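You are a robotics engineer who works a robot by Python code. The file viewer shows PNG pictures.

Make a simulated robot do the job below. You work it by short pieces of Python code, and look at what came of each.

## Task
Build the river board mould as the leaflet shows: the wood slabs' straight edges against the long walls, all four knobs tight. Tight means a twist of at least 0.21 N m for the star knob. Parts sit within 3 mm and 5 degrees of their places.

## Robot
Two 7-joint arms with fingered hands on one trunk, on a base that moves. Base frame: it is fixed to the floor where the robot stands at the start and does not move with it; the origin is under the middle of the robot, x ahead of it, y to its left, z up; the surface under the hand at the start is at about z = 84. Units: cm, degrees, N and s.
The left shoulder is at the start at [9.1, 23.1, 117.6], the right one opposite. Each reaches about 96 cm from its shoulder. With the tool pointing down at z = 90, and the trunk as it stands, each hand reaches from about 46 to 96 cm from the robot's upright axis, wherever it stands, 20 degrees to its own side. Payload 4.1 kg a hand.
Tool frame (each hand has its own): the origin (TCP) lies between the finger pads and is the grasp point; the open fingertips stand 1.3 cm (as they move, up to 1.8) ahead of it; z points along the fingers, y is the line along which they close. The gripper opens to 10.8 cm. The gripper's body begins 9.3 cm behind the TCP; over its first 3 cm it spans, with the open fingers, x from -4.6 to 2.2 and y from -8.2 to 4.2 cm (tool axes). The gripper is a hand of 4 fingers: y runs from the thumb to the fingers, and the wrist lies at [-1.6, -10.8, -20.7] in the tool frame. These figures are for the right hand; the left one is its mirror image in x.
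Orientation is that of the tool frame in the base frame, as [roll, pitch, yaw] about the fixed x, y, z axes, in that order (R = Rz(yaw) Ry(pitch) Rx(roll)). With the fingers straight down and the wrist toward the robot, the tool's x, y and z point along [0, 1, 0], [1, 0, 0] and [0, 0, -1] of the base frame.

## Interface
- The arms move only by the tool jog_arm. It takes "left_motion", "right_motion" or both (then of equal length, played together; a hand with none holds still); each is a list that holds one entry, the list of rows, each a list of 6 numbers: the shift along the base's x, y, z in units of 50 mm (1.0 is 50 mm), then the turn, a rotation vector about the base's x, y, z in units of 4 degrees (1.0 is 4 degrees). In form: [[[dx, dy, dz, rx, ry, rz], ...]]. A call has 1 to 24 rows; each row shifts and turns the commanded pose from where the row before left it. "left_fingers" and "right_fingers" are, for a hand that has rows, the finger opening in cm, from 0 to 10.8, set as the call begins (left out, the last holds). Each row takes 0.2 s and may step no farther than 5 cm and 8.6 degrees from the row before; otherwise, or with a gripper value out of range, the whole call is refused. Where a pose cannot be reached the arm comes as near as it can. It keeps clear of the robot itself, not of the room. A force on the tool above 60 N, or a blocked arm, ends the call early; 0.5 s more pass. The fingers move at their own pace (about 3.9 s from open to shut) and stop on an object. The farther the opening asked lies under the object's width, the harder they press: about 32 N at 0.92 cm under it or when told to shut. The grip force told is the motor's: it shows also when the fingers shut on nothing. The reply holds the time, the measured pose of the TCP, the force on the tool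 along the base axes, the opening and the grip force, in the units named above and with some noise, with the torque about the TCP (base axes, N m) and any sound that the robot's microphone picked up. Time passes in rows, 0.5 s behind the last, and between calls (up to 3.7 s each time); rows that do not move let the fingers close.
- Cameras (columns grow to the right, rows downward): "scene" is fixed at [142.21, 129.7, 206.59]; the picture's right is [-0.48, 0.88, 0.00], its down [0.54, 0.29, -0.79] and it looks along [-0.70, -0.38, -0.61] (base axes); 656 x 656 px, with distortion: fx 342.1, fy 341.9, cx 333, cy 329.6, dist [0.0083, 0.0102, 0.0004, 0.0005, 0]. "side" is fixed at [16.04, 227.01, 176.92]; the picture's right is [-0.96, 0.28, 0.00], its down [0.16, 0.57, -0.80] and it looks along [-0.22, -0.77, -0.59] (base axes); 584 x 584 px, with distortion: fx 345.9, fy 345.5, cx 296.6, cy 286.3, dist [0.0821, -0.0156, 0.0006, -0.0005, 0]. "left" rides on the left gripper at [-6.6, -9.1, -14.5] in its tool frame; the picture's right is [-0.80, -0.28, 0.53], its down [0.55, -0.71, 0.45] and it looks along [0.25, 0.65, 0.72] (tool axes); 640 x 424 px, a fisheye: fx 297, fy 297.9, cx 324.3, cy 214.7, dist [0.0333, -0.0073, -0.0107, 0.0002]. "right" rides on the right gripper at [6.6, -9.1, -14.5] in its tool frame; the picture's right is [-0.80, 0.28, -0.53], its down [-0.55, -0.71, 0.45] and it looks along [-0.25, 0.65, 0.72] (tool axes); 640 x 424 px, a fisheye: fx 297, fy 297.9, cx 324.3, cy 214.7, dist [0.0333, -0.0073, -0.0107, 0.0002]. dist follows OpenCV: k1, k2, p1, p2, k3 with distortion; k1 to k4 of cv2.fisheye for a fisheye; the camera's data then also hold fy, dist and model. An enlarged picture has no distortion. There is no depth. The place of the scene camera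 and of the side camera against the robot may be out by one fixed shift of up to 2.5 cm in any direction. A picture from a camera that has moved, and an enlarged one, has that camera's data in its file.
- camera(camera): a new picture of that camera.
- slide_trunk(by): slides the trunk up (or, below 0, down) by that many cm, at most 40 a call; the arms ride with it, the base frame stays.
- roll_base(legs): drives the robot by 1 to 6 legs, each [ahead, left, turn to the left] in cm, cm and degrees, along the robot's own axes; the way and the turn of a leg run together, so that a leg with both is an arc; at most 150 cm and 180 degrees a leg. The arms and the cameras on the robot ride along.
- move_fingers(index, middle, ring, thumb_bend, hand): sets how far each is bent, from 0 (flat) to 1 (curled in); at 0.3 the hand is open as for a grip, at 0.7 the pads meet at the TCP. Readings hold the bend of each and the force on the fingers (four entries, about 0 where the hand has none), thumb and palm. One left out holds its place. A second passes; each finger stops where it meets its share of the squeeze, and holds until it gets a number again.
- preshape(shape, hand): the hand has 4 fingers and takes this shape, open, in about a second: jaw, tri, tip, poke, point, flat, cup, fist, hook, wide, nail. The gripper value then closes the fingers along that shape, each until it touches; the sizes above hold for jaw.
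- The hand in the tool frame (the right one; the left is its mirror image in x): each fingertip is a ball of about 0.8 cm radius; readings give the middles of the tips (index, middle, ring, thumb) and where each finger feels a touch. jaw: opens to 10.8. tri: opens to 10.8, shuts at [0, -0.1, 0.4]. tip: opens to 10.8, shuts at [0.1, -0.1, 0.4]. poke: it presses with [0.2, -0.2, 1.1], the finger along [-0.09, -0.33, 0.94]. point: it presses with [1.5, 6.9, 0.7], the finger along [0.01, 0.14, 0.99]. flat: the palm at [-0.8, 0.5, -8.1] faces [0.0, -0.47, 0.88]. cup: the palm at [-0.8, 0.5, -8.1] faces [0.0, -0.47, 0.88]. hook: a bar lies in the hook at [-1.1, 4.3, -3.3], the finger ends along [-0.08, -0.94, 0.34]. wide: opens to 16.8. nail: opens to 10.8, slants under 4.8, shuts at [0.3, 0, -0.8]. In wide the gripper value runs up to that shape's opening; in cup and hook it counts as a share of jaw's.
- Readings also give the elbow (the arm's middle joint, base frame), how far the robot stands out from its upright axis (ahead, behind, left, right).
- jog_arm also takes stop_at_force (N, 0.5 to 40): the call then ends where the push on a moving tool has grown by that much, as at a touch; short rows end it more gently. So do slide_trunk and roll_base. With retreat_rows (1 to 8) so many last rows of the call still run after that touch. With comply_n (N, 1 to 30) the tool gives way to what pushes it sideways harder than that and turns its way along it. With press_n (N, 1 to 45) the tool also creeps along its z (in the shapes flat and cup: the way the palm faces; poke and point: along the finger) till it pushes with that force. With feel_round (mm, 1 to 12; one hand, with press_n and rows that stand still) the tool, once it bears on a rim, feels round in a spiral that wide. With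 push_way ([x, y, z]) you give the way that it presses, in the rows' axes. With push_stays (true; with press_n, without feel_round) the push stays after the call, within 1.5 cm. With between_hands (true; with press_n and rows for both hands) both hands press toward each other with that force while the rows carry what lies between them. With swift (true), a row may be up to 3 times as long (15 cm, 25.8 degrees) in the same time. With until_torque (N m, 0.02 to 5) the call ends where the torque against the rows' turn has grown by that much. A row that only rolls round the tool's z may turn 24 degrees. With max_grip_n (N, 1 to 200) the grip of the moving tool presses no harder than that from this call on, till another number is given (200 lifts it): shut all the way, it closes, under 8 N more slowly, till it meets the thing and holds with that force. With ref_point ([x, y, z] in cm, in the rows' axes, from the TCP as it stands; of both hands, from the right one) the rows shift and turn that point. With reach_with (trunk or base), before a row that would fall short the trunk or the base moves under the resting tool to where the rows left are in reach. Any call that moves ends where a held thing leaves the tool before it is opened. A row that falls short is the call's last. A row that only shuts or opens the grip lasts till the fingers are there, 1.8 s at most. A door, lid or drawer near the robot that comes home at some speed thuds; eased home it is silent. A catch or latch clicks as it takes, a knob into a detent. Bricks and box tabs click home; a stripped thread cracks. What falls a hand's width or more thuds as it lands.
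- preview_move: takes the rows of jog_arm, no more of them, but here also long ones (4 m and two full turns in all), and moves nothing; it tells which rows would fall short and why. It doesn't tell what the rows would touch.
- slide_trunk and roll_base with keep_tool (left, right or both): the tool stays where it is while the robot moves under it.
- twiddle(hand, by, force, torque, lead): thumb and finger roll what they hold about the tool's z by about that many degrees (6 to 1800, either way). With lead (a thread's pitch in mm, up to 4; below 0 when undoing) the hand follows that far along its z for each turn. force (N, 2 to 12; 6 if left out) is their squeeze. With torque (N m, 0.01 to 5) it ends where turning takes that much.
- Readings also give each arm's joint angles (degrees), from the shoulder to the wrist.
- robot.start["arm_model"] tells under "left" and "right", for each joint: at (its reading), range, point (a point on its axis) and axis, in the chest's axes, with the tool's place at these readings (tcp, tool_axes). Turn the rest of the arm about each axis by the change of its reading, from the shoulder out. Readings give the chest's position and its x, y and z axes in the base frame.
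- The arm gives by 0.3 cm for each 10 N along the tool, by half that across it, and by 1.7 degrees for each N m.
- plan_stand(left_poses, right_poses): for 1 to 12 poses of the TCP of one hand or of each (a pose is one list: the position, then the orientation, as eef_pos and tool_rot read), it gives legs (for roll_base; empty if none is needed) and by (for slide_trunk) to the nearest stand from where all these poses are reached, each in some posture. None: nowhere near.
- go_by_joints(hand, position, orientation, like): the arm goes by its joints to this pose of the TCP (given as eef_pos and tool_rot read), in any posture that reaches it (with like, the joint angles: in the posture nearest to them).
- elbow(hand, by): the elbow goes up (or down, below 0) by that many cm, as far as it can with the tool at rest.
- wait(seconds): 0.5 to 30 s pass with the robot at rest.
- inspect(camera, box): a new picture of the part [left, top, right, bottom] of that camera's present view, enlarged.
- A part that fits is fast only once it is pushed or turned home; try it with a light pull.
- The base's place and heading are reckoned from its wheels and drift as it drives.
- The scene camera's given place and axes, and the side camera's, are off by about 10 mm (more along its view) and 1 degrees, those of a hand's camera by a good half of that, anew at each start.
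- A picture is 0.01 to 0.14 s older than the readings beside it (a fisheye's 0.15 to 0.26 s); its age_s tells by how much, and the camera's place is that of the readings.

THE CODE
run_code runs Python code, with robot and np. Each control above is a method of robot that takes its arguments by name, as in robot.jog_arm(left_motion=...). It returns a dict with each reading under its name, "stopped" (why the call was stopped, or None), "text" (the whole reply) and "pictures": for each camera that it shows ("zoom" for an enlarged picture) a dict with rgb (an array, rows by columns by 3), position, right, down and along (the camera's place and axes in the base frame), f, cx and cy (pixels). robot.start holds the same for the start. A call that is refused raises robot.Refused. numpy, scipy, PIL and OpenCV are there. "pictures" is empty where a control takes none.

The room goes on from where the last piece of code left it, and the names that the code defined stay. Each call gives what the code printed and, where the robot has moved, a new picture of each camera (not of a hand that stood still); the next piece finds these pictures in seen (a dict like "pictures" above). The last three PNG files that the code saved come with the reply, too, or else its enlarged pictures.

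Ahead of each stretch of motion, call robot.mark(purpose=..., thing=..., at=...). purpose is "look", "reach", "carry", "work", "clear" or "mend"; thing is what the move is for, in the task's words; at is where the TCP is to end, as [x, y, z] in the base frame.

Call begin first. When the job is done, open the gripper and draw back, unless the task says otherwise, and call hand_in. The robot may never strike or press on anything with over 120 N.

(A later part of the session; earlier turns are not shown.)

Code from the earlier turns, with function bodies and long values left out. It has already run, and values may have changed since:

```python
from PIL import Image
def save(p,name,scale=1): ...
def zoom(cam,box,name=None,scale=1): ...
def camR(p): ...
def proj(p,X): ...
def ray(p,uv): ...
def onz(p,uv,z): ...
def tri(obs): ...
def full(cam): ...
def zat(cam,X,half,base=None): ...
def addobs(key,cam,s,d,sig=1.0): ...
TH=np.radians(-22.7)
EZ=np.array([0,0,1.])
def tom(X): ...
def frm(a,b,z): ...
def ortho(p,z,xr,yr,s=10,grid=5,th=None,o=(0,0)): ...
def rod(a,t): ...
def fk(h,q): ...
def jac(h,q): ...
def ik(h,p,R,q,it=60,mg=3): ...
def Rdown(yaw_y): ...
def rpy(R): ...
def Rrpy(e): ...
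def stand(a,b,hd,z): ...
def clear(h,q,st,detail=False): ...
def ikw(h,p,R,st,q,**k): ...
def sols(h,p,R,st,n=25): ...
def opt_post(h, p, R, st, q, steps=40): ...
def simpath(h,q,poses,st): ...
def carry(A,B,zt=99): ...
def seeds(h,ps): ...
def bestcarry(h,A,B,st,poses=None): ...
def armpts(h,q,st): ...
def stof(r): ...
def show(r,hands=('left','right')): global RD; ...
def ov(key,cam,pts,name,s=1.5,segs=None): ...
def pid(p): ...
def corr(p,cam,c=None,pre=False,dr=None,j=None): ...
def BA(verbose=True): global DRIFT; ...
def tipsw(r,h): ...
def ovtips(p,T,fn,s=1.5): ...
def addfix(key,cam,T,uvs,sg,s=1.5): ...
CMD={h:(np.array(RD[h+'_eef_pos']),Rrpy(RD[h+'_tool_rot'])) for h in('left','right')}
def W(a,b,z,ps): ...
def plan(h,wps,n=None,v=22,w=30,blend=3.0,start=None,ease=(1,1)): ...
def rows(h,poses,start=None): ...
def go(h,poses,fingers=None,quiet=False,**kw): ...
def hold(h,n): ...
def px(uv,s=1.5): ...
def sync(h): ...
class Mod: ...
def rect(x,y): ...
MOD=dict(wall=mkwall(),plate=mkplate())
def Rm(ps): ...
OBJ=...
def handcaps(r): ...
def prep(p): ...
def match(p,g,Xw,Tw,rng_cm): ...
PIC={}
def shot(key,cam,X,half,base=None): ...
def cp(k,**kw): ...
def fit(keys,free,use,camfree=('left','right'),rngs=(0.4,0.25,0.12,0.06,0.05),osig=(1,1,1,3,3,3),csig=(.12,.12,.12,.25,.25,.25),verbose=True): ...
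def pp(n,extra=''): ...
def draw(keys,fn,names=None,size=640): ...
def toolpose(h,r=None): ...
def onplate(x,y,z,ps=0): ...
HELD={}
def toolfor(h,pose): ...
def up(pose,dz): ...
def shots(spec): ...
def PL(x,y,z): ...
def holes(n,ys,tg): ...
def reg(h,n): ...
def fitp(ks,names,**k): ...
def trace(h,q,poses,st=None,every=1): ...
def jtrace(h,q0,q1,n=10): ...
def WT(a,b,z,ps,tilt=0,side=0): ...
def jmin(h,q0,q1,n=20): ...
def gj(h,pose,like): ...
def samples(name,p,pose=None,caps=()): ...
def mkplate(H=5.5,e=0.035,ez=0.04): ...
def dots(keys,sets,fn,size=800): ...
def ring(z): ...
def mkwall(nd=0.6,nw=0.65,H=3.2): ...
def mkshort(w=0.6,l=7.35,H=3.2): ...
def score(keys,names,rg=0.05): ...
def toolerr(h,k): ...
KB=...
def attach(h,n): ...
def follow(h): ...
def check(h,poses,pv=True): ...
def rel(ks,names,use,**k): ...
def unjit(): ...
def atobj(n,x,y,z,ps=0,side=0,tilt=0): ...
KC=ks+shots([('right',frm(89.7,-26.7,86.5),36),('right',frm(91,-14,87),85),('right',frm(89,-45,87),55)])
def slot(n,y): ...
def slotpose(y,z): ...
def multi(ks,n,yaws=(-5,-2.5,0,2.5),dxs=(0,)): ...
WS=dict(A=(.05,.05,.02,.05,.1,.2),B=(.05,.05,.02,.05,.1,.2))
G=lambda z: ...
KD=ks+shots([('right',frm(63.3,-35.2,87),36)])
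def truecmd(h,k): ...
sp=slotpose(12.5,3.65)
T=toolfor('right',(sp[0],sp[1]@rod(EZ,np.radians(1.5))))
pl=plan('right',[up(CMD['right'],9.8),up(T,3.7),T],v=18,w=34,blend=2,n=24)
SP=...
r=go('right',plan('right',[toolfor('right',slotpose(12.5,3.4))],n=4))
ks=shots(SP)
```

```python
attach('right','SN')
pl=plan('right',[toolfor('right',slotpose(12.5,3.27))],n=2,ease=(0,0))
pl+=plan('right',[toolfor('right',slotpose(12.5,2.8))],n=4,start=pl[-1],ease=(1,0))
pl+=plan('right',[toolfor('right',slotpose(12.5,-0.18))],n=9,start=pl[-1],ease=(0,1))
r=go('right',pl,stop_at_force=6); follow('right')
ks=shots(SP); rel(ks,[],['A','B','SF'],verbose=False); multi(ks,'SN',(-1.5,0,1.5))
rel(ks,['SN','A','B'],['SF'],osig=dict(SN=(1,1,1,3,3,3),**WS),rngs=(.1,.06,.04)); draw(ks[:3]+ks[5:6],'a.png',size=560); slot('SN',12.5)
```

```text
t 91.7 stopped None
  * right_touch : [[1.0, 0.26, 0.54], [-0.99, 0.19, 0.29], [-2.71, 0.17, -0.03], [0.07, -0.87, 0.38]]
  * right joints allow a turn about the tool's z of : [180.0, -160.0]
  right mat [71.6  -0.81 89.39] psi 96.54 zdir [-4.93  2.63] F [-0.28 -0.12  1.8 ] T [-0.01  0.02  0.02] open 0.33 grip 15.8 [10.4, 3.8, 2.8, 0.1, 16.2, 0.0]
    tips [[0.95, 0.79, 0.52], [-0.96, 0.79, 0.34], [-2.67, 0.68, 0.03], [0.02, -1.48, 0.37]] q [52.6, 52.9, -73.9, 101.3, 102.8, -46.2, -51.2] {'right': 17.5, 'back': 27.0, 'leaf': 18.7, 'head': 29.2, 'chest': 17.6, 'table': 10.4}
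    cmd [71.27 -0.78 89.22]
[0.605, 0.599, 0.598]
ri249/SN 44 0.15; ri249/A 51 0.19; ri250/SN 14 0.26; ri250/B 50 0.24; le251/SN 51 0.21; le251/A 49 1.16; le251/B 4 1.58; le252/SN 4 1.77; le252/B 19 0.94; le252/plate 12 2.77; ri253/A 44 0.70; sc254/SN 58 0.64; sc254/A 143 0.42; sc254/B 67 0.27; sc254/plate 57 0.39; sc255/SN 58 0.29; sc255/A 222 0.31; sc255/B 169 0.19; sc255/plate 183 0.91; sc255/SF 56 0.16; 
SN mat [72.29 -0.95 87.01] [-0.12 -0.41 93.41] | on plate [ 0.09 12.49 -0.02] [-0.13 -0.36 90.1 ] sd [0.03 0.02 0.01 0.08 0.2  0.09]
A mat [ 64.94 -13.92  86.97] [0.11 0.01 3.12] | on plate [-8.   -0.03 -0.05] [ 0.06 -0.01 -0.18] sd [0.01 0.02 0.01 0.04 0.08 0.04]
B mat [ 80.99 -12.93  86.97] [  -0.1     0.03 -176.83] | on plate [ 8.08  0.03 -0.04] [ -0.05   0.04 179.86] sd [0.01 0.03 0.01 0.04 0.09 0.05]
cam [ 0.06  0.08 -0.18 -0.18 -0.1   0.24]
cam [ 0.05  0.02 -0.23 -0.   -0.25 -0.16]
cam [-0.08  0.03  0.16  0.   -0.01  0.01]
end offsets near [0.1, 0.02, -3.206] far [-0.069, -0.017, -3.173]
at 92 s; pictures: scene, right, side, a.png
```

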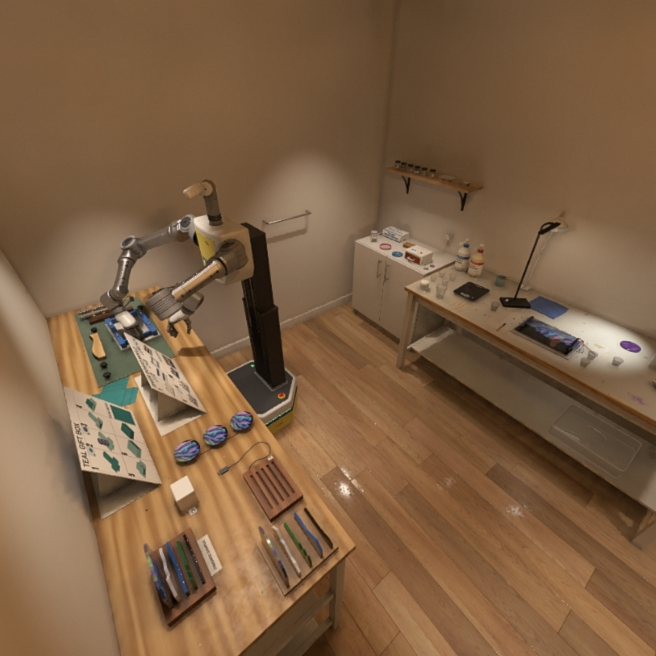

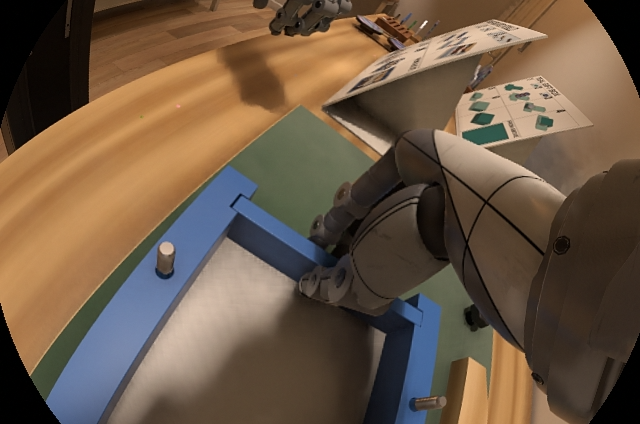

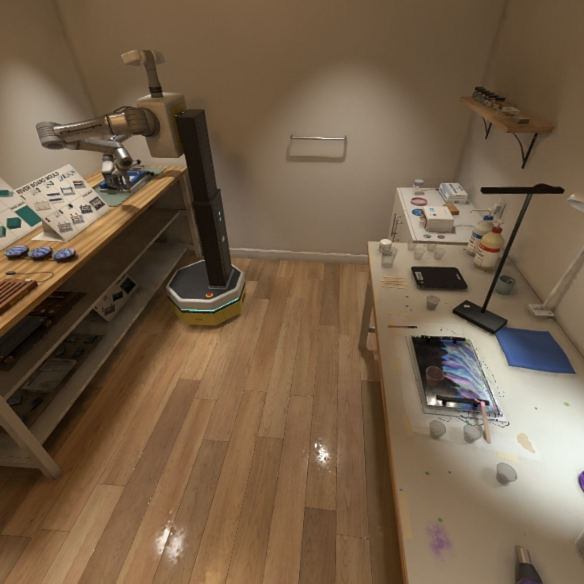

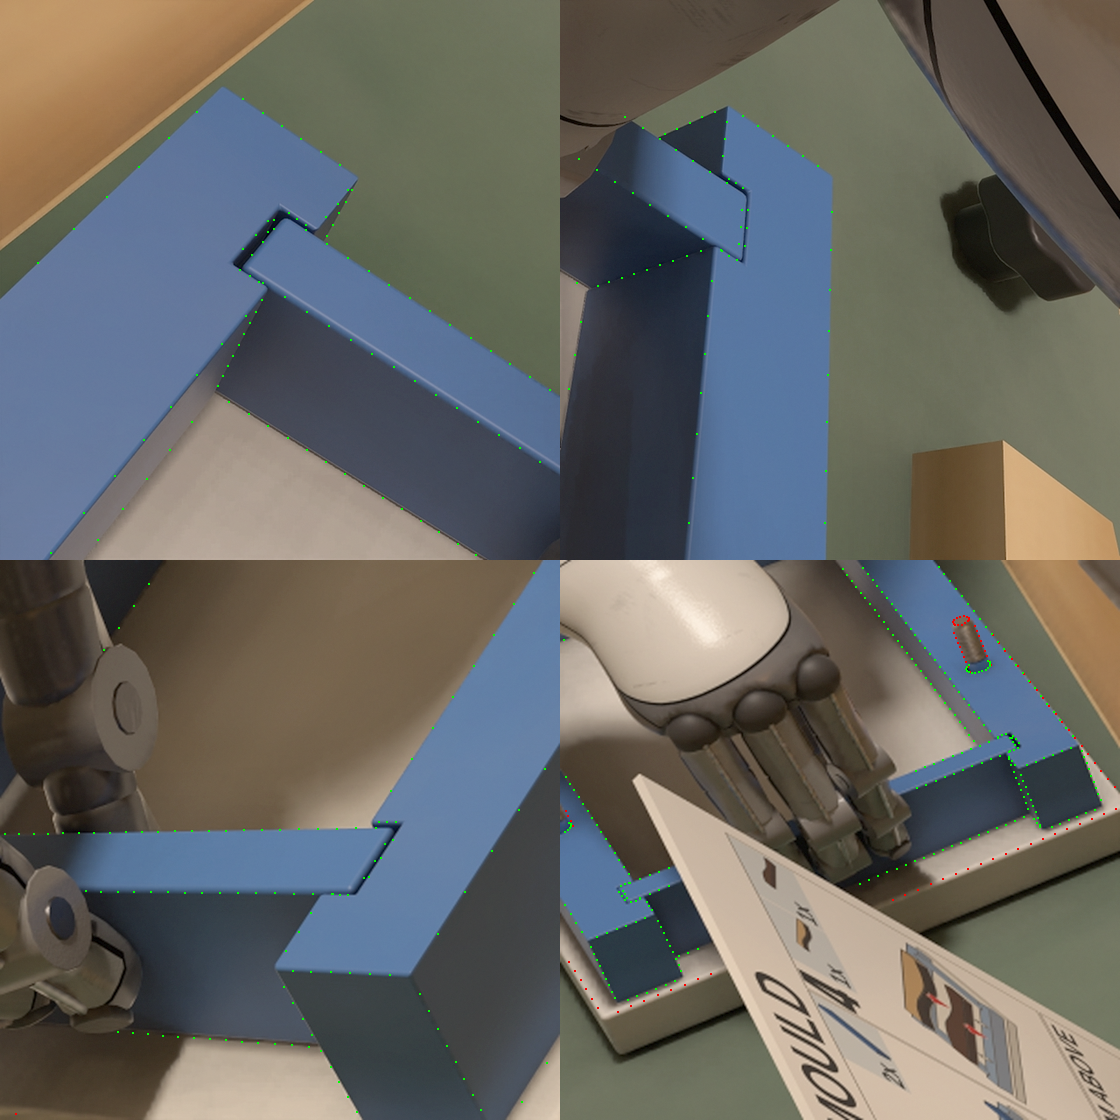

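```python
a=ortho(cp('lf4'),86.95,(87,96),(-24,3),s=50,grid=1)
b=ortho(cp('r3'),86.95,(33,42),(65,92),s=50,grid=1,th=TH-np.pi/2)
o=Image.new('RGB',(a.width,a.height*2)); o.paste(a,(0,0)); o.paste(b.point(lambda v:255*(v/255)**0.7),(0,a.height)); o.save('a.png')
draw([KB[3],KB[4],KC[6],'ri213'],'b.png',names=[],size=700)
```

```text
at 92 s; pictures: a.png, b.png
```

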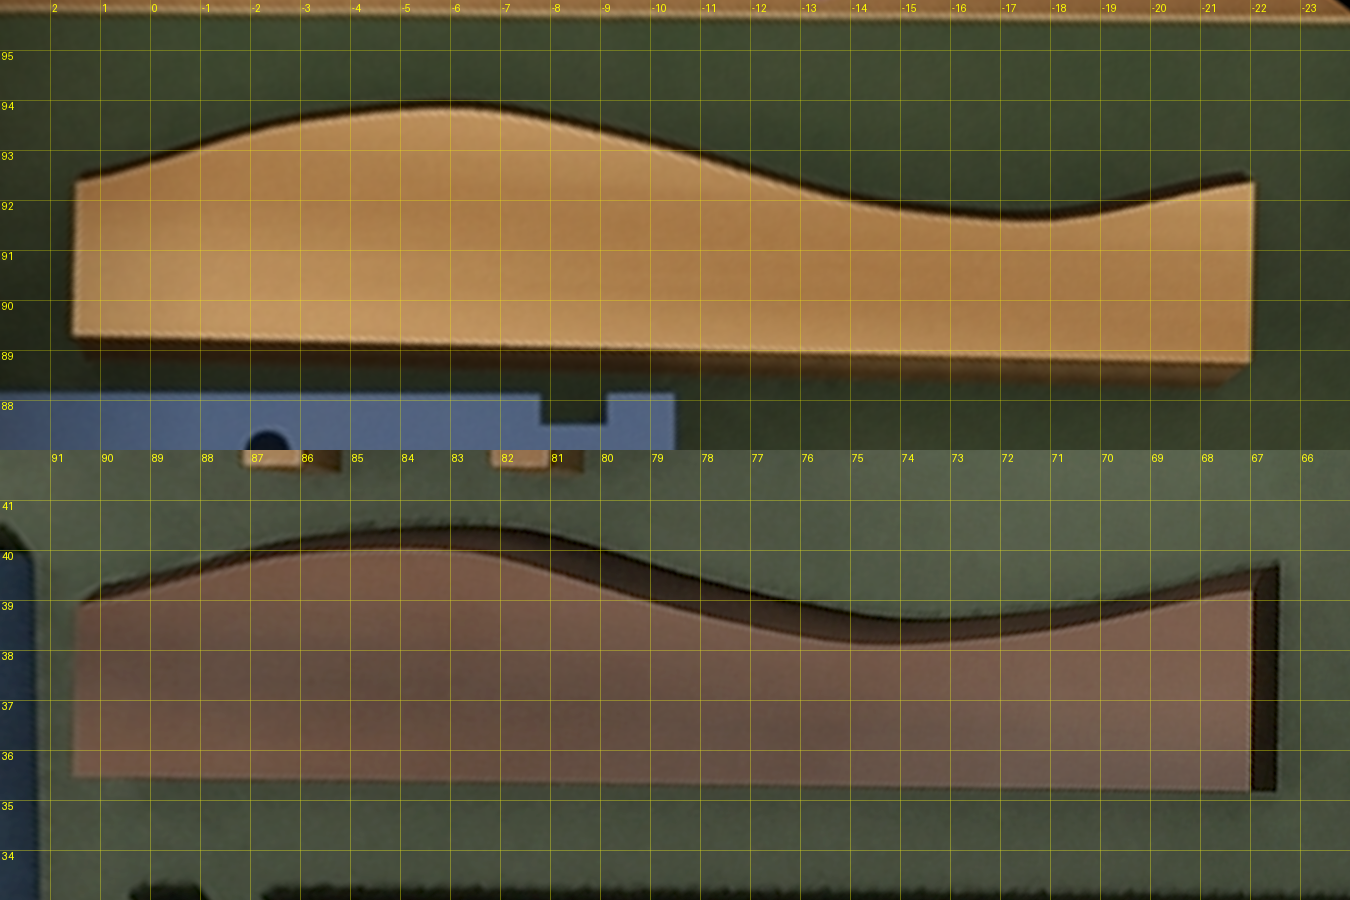

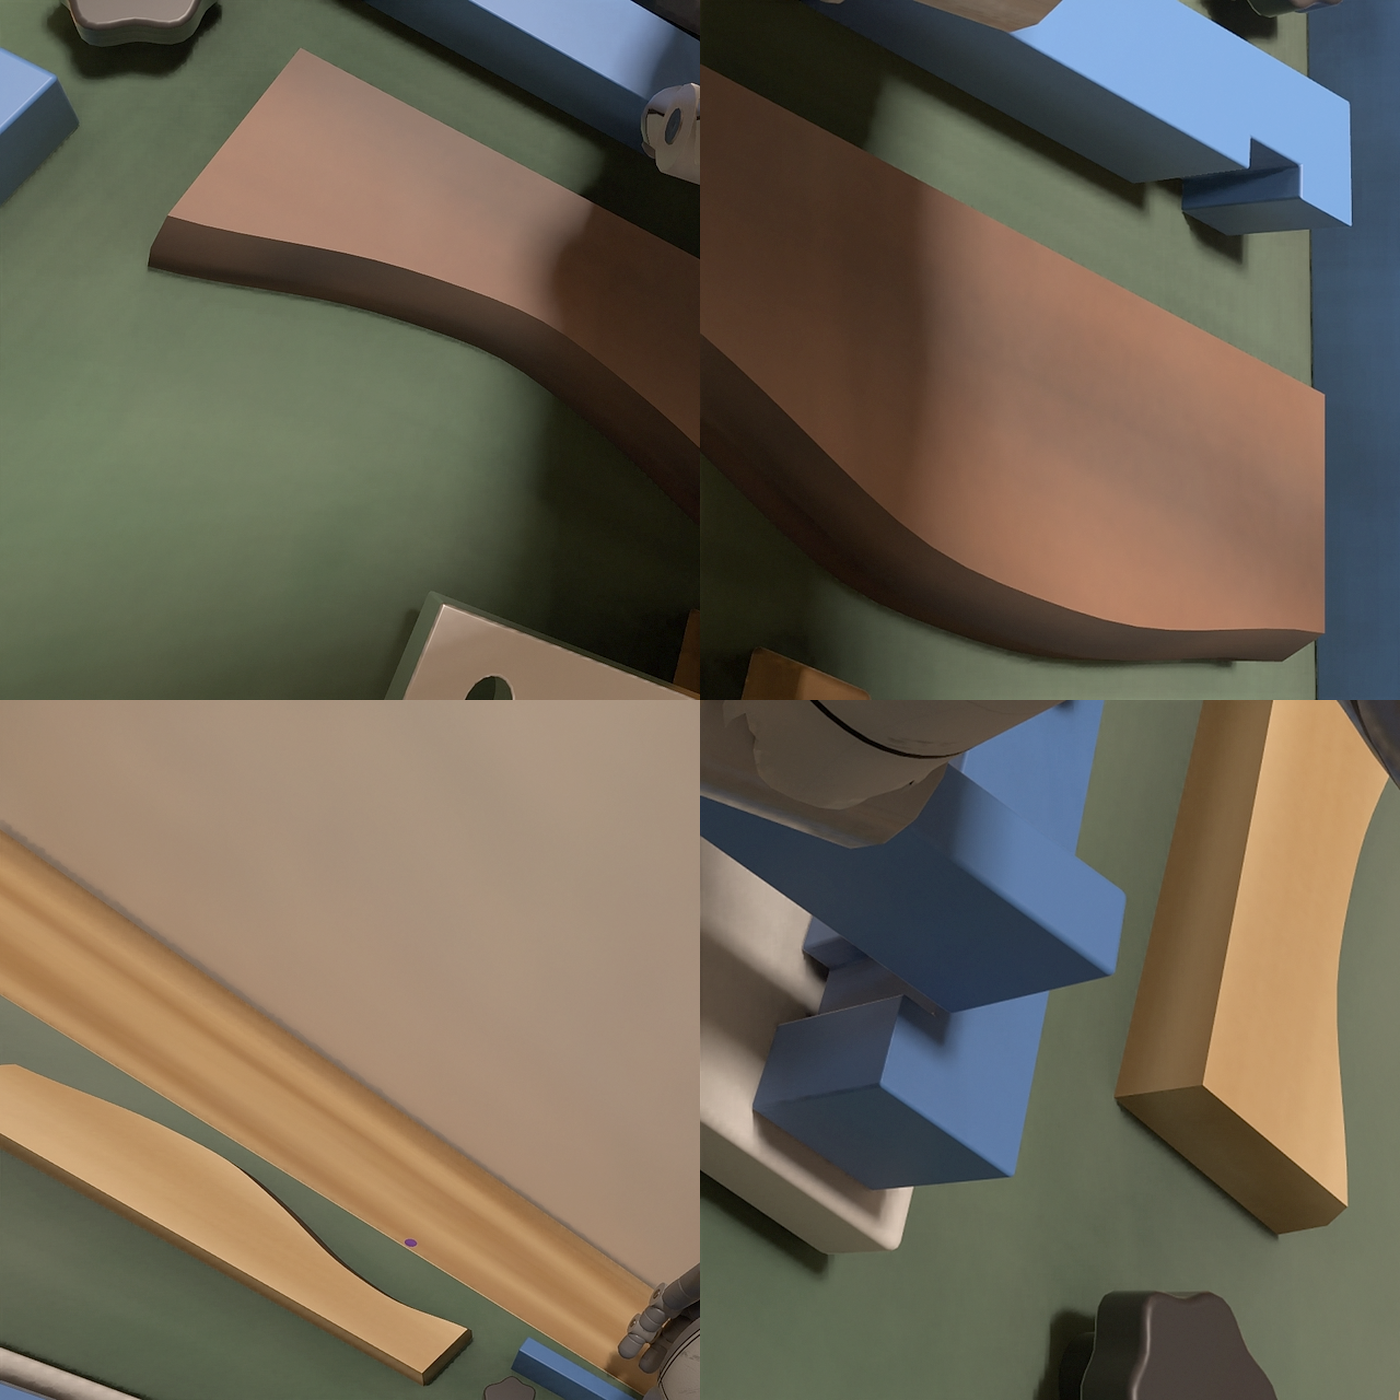

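```python
from scipy.interpolate import CubicSpline
WID={}
def mkslab(name,pts,c,yaw,hl=11.78,H=2.2):
    q=(np.array(pts)-c)@rod(EZ,np.radians(yaw))[:2,:2]; f=CubicSpline(q[::-1,1],q[::-1,0]); WID[name]=f; m=Mod()
    for z,nz,w in((H,1,1),(0,-1,.5)):
        m.seg((0,-hl,z),(0,hl,z),(-1,0,0),(0,0,nz),w=w)
        for s in(1,-1): m.seg((0,s*hl,z),(f(s*hl),s*hl,z),(0,s,0),(0,0,nz),w=w,step=0.15)
    for s in(1,-1): m.seg((0,s*hl,0),(0,s*hl,H),(0,s,0),(-1,0,0),step=0.2)
    for y in np.linspace(-hl+.4,hl-.4,40):
        t=np.array([f(y,1),1,0]); t/=np.linalg.norm(t); m.E.append(np.concatenate([[f(y),y,H],t,[0,0,1],[t[1],-t[0],0],[0.35]]))
    ys=np.linspace(-hl,hl,9); m.boxes=[((0,a,0),(f(np.linspace(a,b,5)).min()-0.03,b,H)) for a,b in zip(ys[:-1],ys[1:])]
    yy=np.linspace(-hl,hl,100); w=f(yy)+0.4; print(name,'com',(w*w/2).sum()/w.sum(),(w*yy).sum()/w.sum(),'width',f([-2,-1,0,1,2,3]))
    MOD[name]=m.done()
mkslab('L',[(92.35,1.5),(92.8,0),(93.35,-2),(93.7,-4),(93.85,-6),(93.55,-8),(93.05,-10),(92.5,-12),(91.95,-14),(91.65,-16),(91.58,-18),(91.95,-20),(92.35,-22.05)],(89.03,-10.22),-1.34)
mkslab('D',[(38.95,90.42),(39.25,89),(39.75,87),(40.02,85),(39.98,83),(39.55,81),(38.95,79),(38.45,77),(38.15,75),(38.17,73),(38.42,71),(38.85,69),(39.2,66.95)],(35.35,78.76),-0.73)
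OBJ['L']=['L',frm(89.03,-10.22,84.75),Rm(-1.34)]; OBJ['D']=['D',frm(78.76,-35.35,84.72),Rm(-90.73)]
FL=(1,1,.1,.1,.1,3)
sv={n:OBJ.pop(n) for n in('A','B','SF','SN')}; unjit()
fit(['lf4','lf6','lf5',KC[0],KC[6],'ri213','sc175','ri150'],['L'],[],camfree=(),rngs=(.15,.08,.05),osig=FL)
fit(['r3',KB[3],KB[4],KD[0],KD[5],KC[1]],['D'],[],camfree=(),rngs=(.15,.08,.05),osig=FL)
OBJ.update(sv)
s=CMD['right']
G=lambda z: atobj('L',2.45,0.9,z,-5,3)
pl=plan('right',[up(s,6.5),G(11),G(4.6)],v=20,w=35,blend=2.5,n=23)
print(check('right',pl)); q=trace('right',RD['right_joint angles'],pl,every=4)
g=G(1.45); _,t,Ro=OBJ['L']; HELD['right']=('L',g[1].T@(t-g[0]),g[1].T@Ro)
T=toolfor('right',onplate(4.4,0,3.7,180))
def mid(A,B,ps):
    m=(A[0]+B[0])/2; return (m,rod(EZ,np.radians(ps))@A[1])
plC=plan('right',[up(g,10),mid(up(g,10),up(T,4),92),up(T,4),T],start=g,v=16,w=34,blend=1.7)
print(len(plC)); q=trace('right',q,plC,every=2)
print(robot.preview_move(right_motion=[rows('right',pl[::-1][::4][::-1]+plC[::-1][::3][::-1])])['text'])
```

```text
L com 2.086534327561425 0.6825664128112066 width [3.43 3.69 3.94 4.18 4.4  4.59]
D com 2.0940913197895608 0.5499768940145514 width [3.07 3.27 3.52 3.8  4.09 4.35]
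lf4/L 182 0.23; lf6/L 109 0.26; lf5/L 57 0.14; ri193/L 23 2.03; ri199/L 170 0.78; ri213/L 102 0.19; sc175/L 117 1.35; ri150/L 115 1.27; 
L mat [ 89.02 -10.21  84.79] [-0.11 -0.01 -1.38] | on plate [16.26  2.28 -2.22] [-0.16 -0.03 -4.68] sd [0.01 0.   0.01 0.04 0.09 0.04]
r3/D 165 0.42; ri163/D 63 2.18; ri164/D 64 1.32; ri224/D 70 0.32; ri229/D 64 0.94; ri194/D 45 0.42; 
D mat [ 78.8  -35.31  84.67] [  0.12   0.04 -90.7 ] | on plate [  4.61 -22.19  -2.33] [  0.14  -0.01 -94.  ] sd [0.01 0.01 0.01 0.03 0.09 0.03]
n 23 max step 3.42 cm 6.52 deg sim q [ 44.  42. -63.  85.  25. -57.  73.] clear 10.2 margin 36 err 0.01 dq 11
True
   [71. -1. 89.] [ 52.  53. -74. 101. 103. -46. -52.] 0.0 10.2
   [73. -2. 96.] [ 56.  59. -73. 108. 100. -43. -37.] 0.01 15.1
   [78. -4. 96.] [ 55.  61. -76. 108.  76. -33.   0.] 0.01 14.1
   [83. -6. 96.] [ 49.  58. -69. 105.  49. -40.  37.] 0.0 14.6
   [89. -8. 96.] [ 46.  51. -63.  98.  35. -54.  61.] 0.0 14.2
   [91. -9. 90.] [ 44.  43. -63.  86.  26. -57.  73.] 0.0 11.3
   [91. -9. 89.] [ 44.  42. -63.  85.  25. -57.  73.] 0.0 10.6
35
   [91. -9. 86.] [ 43.  40. -64.  80.  23. -53.  73.] 0.0 7.9
   [91. -9. 91.] [ 45.  43. -63.  86.  26. -58.  73.] 0.0 11.7
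   [91. -9. 96.] [ 47.  47. -62.  93.  31. -62.  70.] 0.0 11.8
   [ 90. -10.  96.] [ 48.  52. -63.  95.  38. -53.  58.] 0.0 12.7
   [ 89. -10.  96.] [ 49.  55. -66.  96.  48. -44.  42.] 0.01 13.7
   [ 88. -10.  96.] [ 53.  59. -70.  96.  63. -37.  22.] 0.01 14.8
   [ 86. -11.  96.] [ 57.  60. -73.  94.  83. -35.  -3.] 0.01 14.7
   [ 85. -11.  96.] [ 57.  60. -71.  91.  99. -41. -29.] 0.0 15.1
   [ 84. -12.  96.] [ 57.  58. -67.  86. 109. -51. -48.] 0.0 15.8
   [ 83. -12.  96.] [ 58.  56. -65.  82. 114. -61. -63.] 0.0 16.9
   [ 82. -12.  96.] [ 58.  54. -64.  78. 116. -71. -76.] 0.0 16.2
   [ 80. -13.  96.] [ 60.  52. -65.  76. 116. -79. -87.] 0.0 15.3
   [ 79. -13.  96.] [ 61.  50. -66.  75. 115. -86. -97.] 0.0 14.7
   [ 78. -13.  96.] [  62.   49.  -67.   76.  114.  -93. -106.] 0.0 14.7
   [ 77. -14.  96.] [  63.   48.  -69.   78.  111.  -97. -115.] 0.0 15.2
   [ 76. -14.  96.] [  63.   48.  -71.   82.  108. -101. -123.] 0.0 16.4
   [ 75. -14.  93.] [  62.   46.  -74.   82.  104. -101. -128.] 0.0 14.7
   [ 75. -14.  92.] [  61.   45.  -74.   81.  103. -100. -129.] 0.0 13.8
every row is in reach
right fingertips at the last pose, as now bent (base frame): [[62.8, -42.8, 91.5], [63.6, -41.0, 91.6], [64.4, -39.4, 91.8], [65.3, -42.8, 91.6]]
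at 92 s; pictures: scene, side
```

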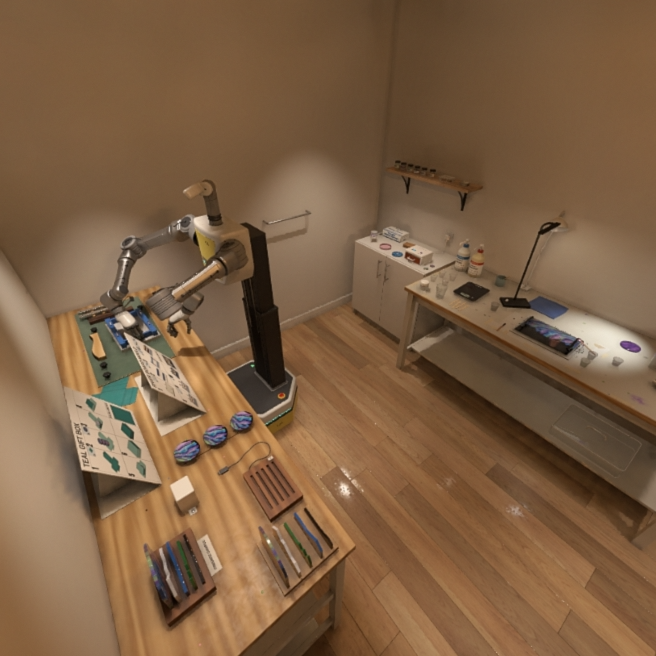

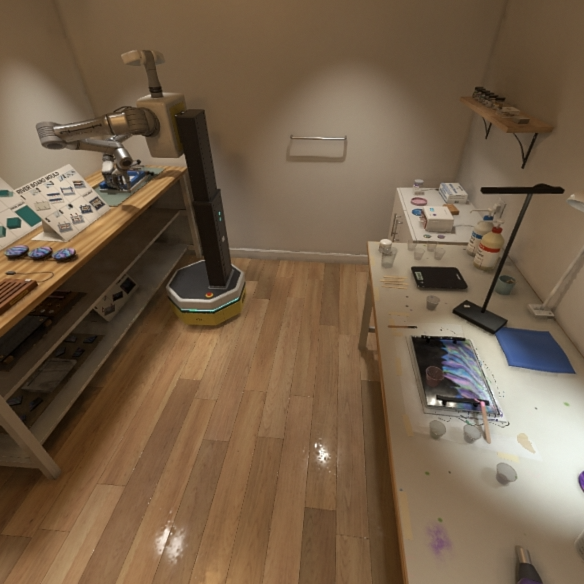

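```python
robot.mark(purpose='clear',thing='second short wall',at=up(s,6.5)[0].round(1).tolist())
r=go('right',[s],fingers=2.4)
robot.mark(purpose='reach',thing='light wood slab',at=G(1.45)[0].round(1).tolist())
r=go('right',pl,fingers=6.4)
unjit()
ks=shots([('right',frm(91,-2,86),95),('right',frm(90,-20,86),55),('right',PL(8,7,3),70),('right',PL(8,-7,3),70),('scene',frm(90,-10,88),27),('scene',PL(0,0,3),28)])
fit(ks,['L','SN','B'],['plate','A','SF'],osig=dict(L=FL,SN=(.1,.1,.05,.3,1,.5),**WS)); truecmd('right',ks[0])
draw(ks,'a.png',size=500)
KE=ks+shots([('right',frm(91.5,7.8,87),28),('right',frm(91.8,16.5,87),22)])
```

```text
t 93.3 stopped None
  * left_mean force : [0.04, 0.02, 0.07]
  * right_mean force : [0.14, 0.45, 0.92]
  * right joints allow a turn about the tool's z of : [180.0, -160.0]
  right mat [71.68 -0.82 89.27] psi 96.54 zdir [-4.93  2.63] F [ 0.2  0.3 -0.3] T [ 0.01 -0.02 -0.02] open 2.53 grip 0.0 [0.1, 0.1, 0.0, 0.1, 0.0, 0.1]
    tips [[0.9, 2.03, 0.41], [-0.96, 2.04, 0.44], [-2.6, 2.02, 0.0], [-0.1, -2.14, 0.41]] q [52.6, 52.9, -74.0, 101.3, 102.7, -46.1, -51.3] {'right': 17.4, 'back': 27.1, 'leaf': 18.7, 'head': 29.2, 'chest': 17.6, 'table': 10.4}
    cmd [71.27 -0.78 89.22]
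t 98.2 stopped None
  * right joints allow a turn about the tool's z of : [100.0, -40.0]
  right mat [91.81 -9.41 89.34] psi -6.19 zdir [0.24 3.09] F [0.41 0.06 1.  ] T [0.02 0.01 0.  ] open 6.3 grip 0.1 [0.0, 0.1, 0.0, 0.1, 0.1, 0.0]
    tips [[0.92, 4.03, 0.43], [-1.06, 3.93, 0.35], [-2.83, 3.98, -0.1], [-0.4, -4.01, 0.3]] q [43.9, 42.0, -62.8, 84.8, 25.2, -56.8, 72.3] {'right': 21.7, 'back': 11.7, 'leaf': 23.5, 'head': 30.0, 'chest': 15.2, 'table': 10.7}
    cmd [91.5  -9.37 89.39]
ri256/L 84 0.15; ri257/L 66 0.23; ri258/B 36 0.77; ri258/plate 32 0.81; ri259/L 36 0.21; ri259/B 67 0.49; ri259/plate 41 0.69; ri259/SF 6 0.73; sc260/L 120 0.46; sc260/SN 14 0.54; sc260/B 147 0.81; sc260/plate 87 1.33; sc260/SF 12 0.04; sc261/L 14 0.27; sc261/SN 88 0.19; sc261/B 169 0.62; sc261/plate 182 1.04; sc261/A 224 0.44; sc261/SF 123 0.18; 
L mat [ 89.06 -10.13  84.82] [ 0.03 -0.06 -1.5 ] | on plate [16.3   2.35 -2.19] [-0.02 -0.08 -4.8 ] sd [0.01 0.02 0.01 0.05 0.09 0.03]
SN mat [72.32 -0.94 87.  ] [-0.06 -0.13 93.42] | on plate [ 0.12 12.5  -0.02] [-0.08 -0.08 90.12] sd [0.06 0.03 0.04 0.23 0.63 0.35]
B mat [ 80.96 -12.86  86.99] [  -0.1     0.05 -176.91] | on plate [ 8.06  0.1  -0.02] [ -0.05   0.07 179.79] sd [0.01 0.01 0.01 0.03 0.1  0.02]
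cam [-0.09  0.01 -0.3   0.37  0.16  0.25]
tool true [91.72 -9.24 89.58]
at 98 s; pictures: scene, right, side, a.png
```

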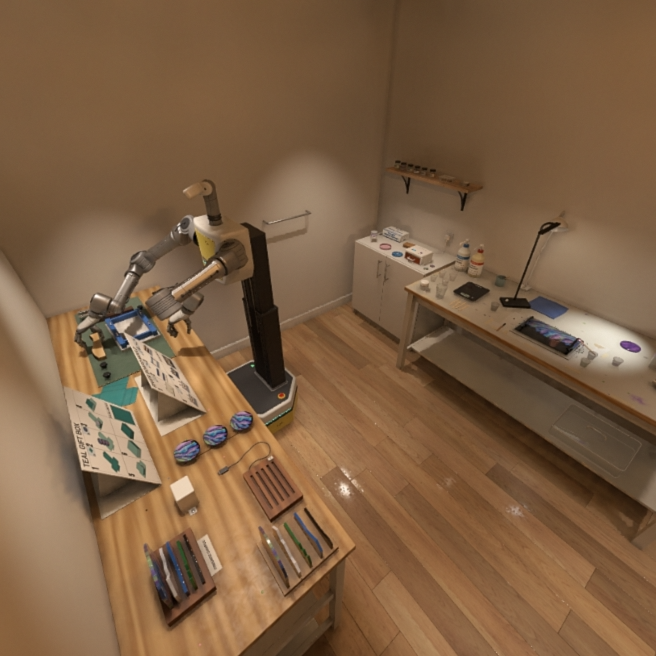

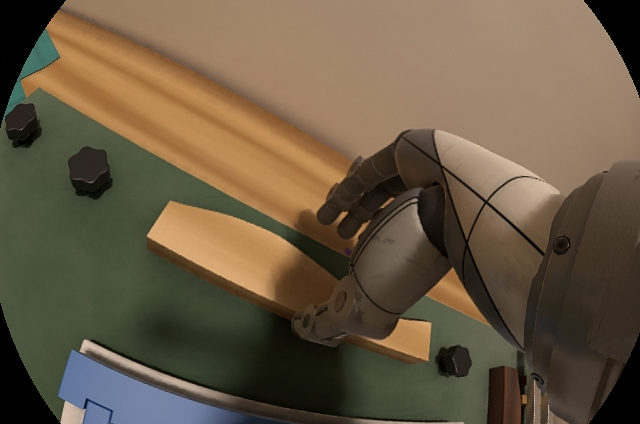

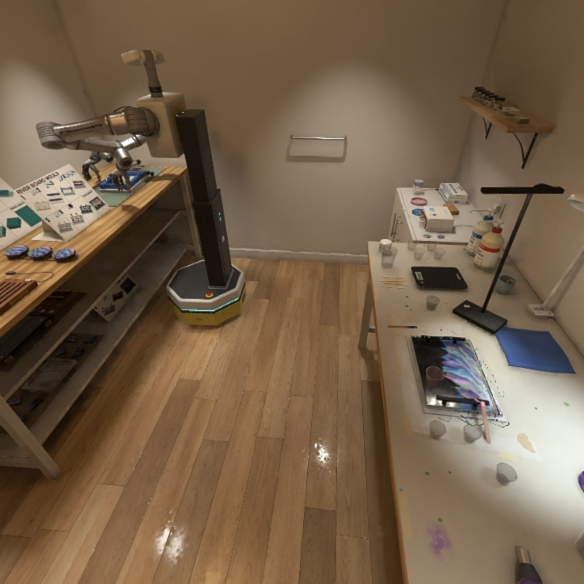

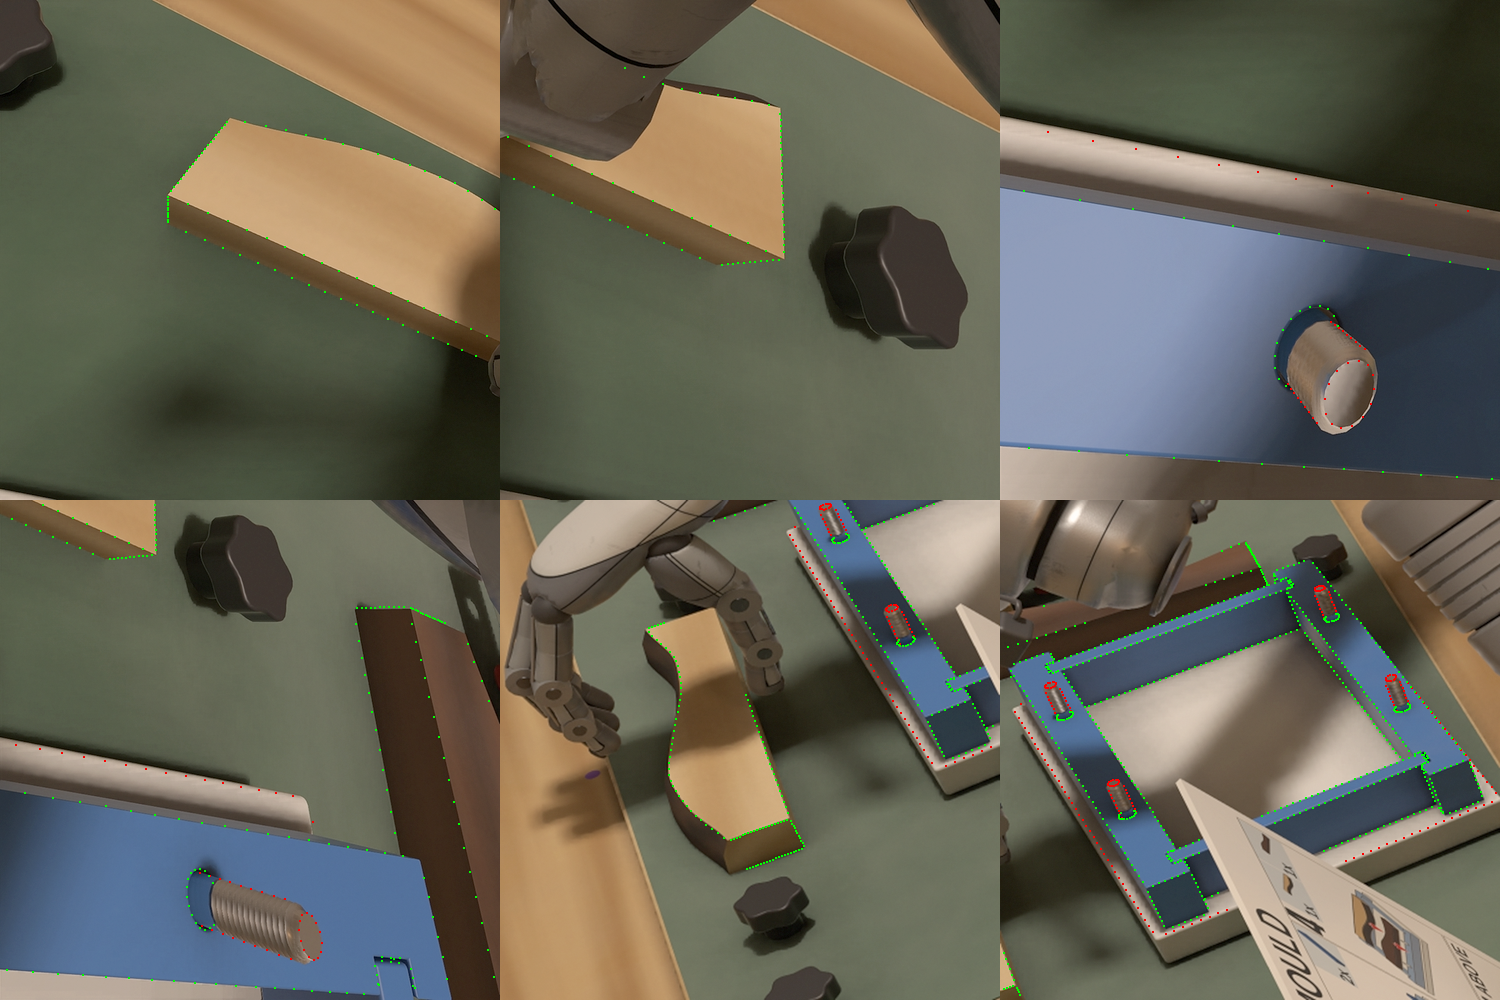

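```python
def mkplate(H=5.5,e=0.06,ez=0.06):
    m=Mod(); m.prism(rect(10.2-e,15-e),-2,-ez,bottom=False,vert=False,w=0.25)
    for x in(-8,8):
        for y in(-6.5,6.5):
            m.circ((x,y,H),0.3,n=14); m.cyl.append((x,y,0.4,0.3,H-0.2)); m.boxes.append(((x-.27,y-.27,0),(x+.27,y+.27,H-.05)))
    m.boxes.append(((-10,-14.8,-2),(10,14.8,-.2)))
    return m.done()
MOD['plate']=mkplate()
r=go('right',plan('right',[G(1.6)],n=7),stop_at_force=6)
if not r['stopped']:
    r=go('right',hold('right',1),fingers=0,max_grip_n=18)
ks=shots([('right',frm(91,-2,86),100),('right',frm(90,-20,86),55),('right',PL(8,9,3),70),('scene',frm(90,-10,87),27),('scene',PL(0,0,3),28)])
fit(ks,[],['plate','A','B','SN'],verbose=False); multi(ks,'L',(-3,0,3,6)); fit(ks,['L'],['plate','A','B','SF','SN']); draw(ks[:2]+ks[3:4],'a.png',size=600)
```

```text
t 100.3 stopped None
  * right_touch : [None, [-1.46, 3.82, 1.14], None, None]
  * right joints allow a turn about the tool's z of : [90.0, -40.0]
  right mat [91.49 -9.25 86.17] psi -6.20 zdir [0.33 3.08] F [-0.74 -1.07  2.7 ] T [-0.07 -0.1   0.03] open 6.31 grip 0.0 [0.0, 2.7, 0.0, 0.1, 0.1, 0.0]
    tips [[0.92, 4.03, 0.43], [-1.06, 3.93, 0.35], [-2.83, 3.98, -0.1], [-0.4, -4.01, 0.3]] q [42.7, 40.0, -64.5, 80.5, 22.9, -53.2, 73.5] {'right': 22.6, 'back': 12.0, 'leaf': 23.4, 'head': 30.1, 'chest': 14.7, 'table': 7.8}
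    cmd [91.53 -9.3  86.42]
t 103.0 stopped None
  * left_mean force : [0.03, -0.06, 0.13]
  * right_mean force : [1.09, -0.89, 2.83]
  * right_touch : [[0.82, 2.23, 0.39], [-0.91, 2.07, 0.7], [-2.7, 1.52, 0.16], [-0.25, -2.62, 0.28]]
  * right joints allow a turn about the tool's z of : [90.0, -40.0]
  right mat [91.52 -9.25 86.19] psi -6.21 zdir [0.43 3.07] F [ 0.92 -0.38  3.  ] T [ 0.   -0.05 -0.01] open 4.09 grip 18.6 [9.0, 6.9, 2.1, 0.0, 16.8, 0.0]
    tips [[0.94, 2.64, 0.32], [-0.94, 2.59, 0.38], [-2.81, 2.27, 0.02], [-0.27, -3.16, 0.34]] q [42.7, 40.0, -64.4, 80.5, 22.8, -53.1, 73.5] {'right': 22.6, 'back': 11.9, 'leaf': 23.4, 'head': 30.1, 'chest': 14.7, 'table': 7.8}
    cmd [91.53 -9.3  86.42]
[0.424, 0.423, 1.022, 1.187]
ri264/L 79 0.09; ri265/L 65 0.09; ri266/plate 15 1.50; ri266/B 26 0.32; sc267/L 94 0.24; sc267/plate 83 1.41; sc267/B 139 0.41; sc267/SF 8 0.02; sc267/SN 14 0.63; sc268/L 13 0.14; sc268/plate 158 1.27; sc268/A 224 0.51; sc268/B 144 0.52; sc268/SF 68 0.10; sc268/SN 88 0.64; 
L mat [ 88.97 -10.03  84.81] [ 0.18  0.18 -2.36] | on plate [16.22  2.46 -2.2 ] [ 0.13  0.15 -5.66] sd [0.02 0.02 0.04 0.18 0.21 0.07]
cam [-0.15  0.07 -0.23 -0.05 -0.07  0.15]
at 103 s; pictures: scene, right, side, a.png
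```

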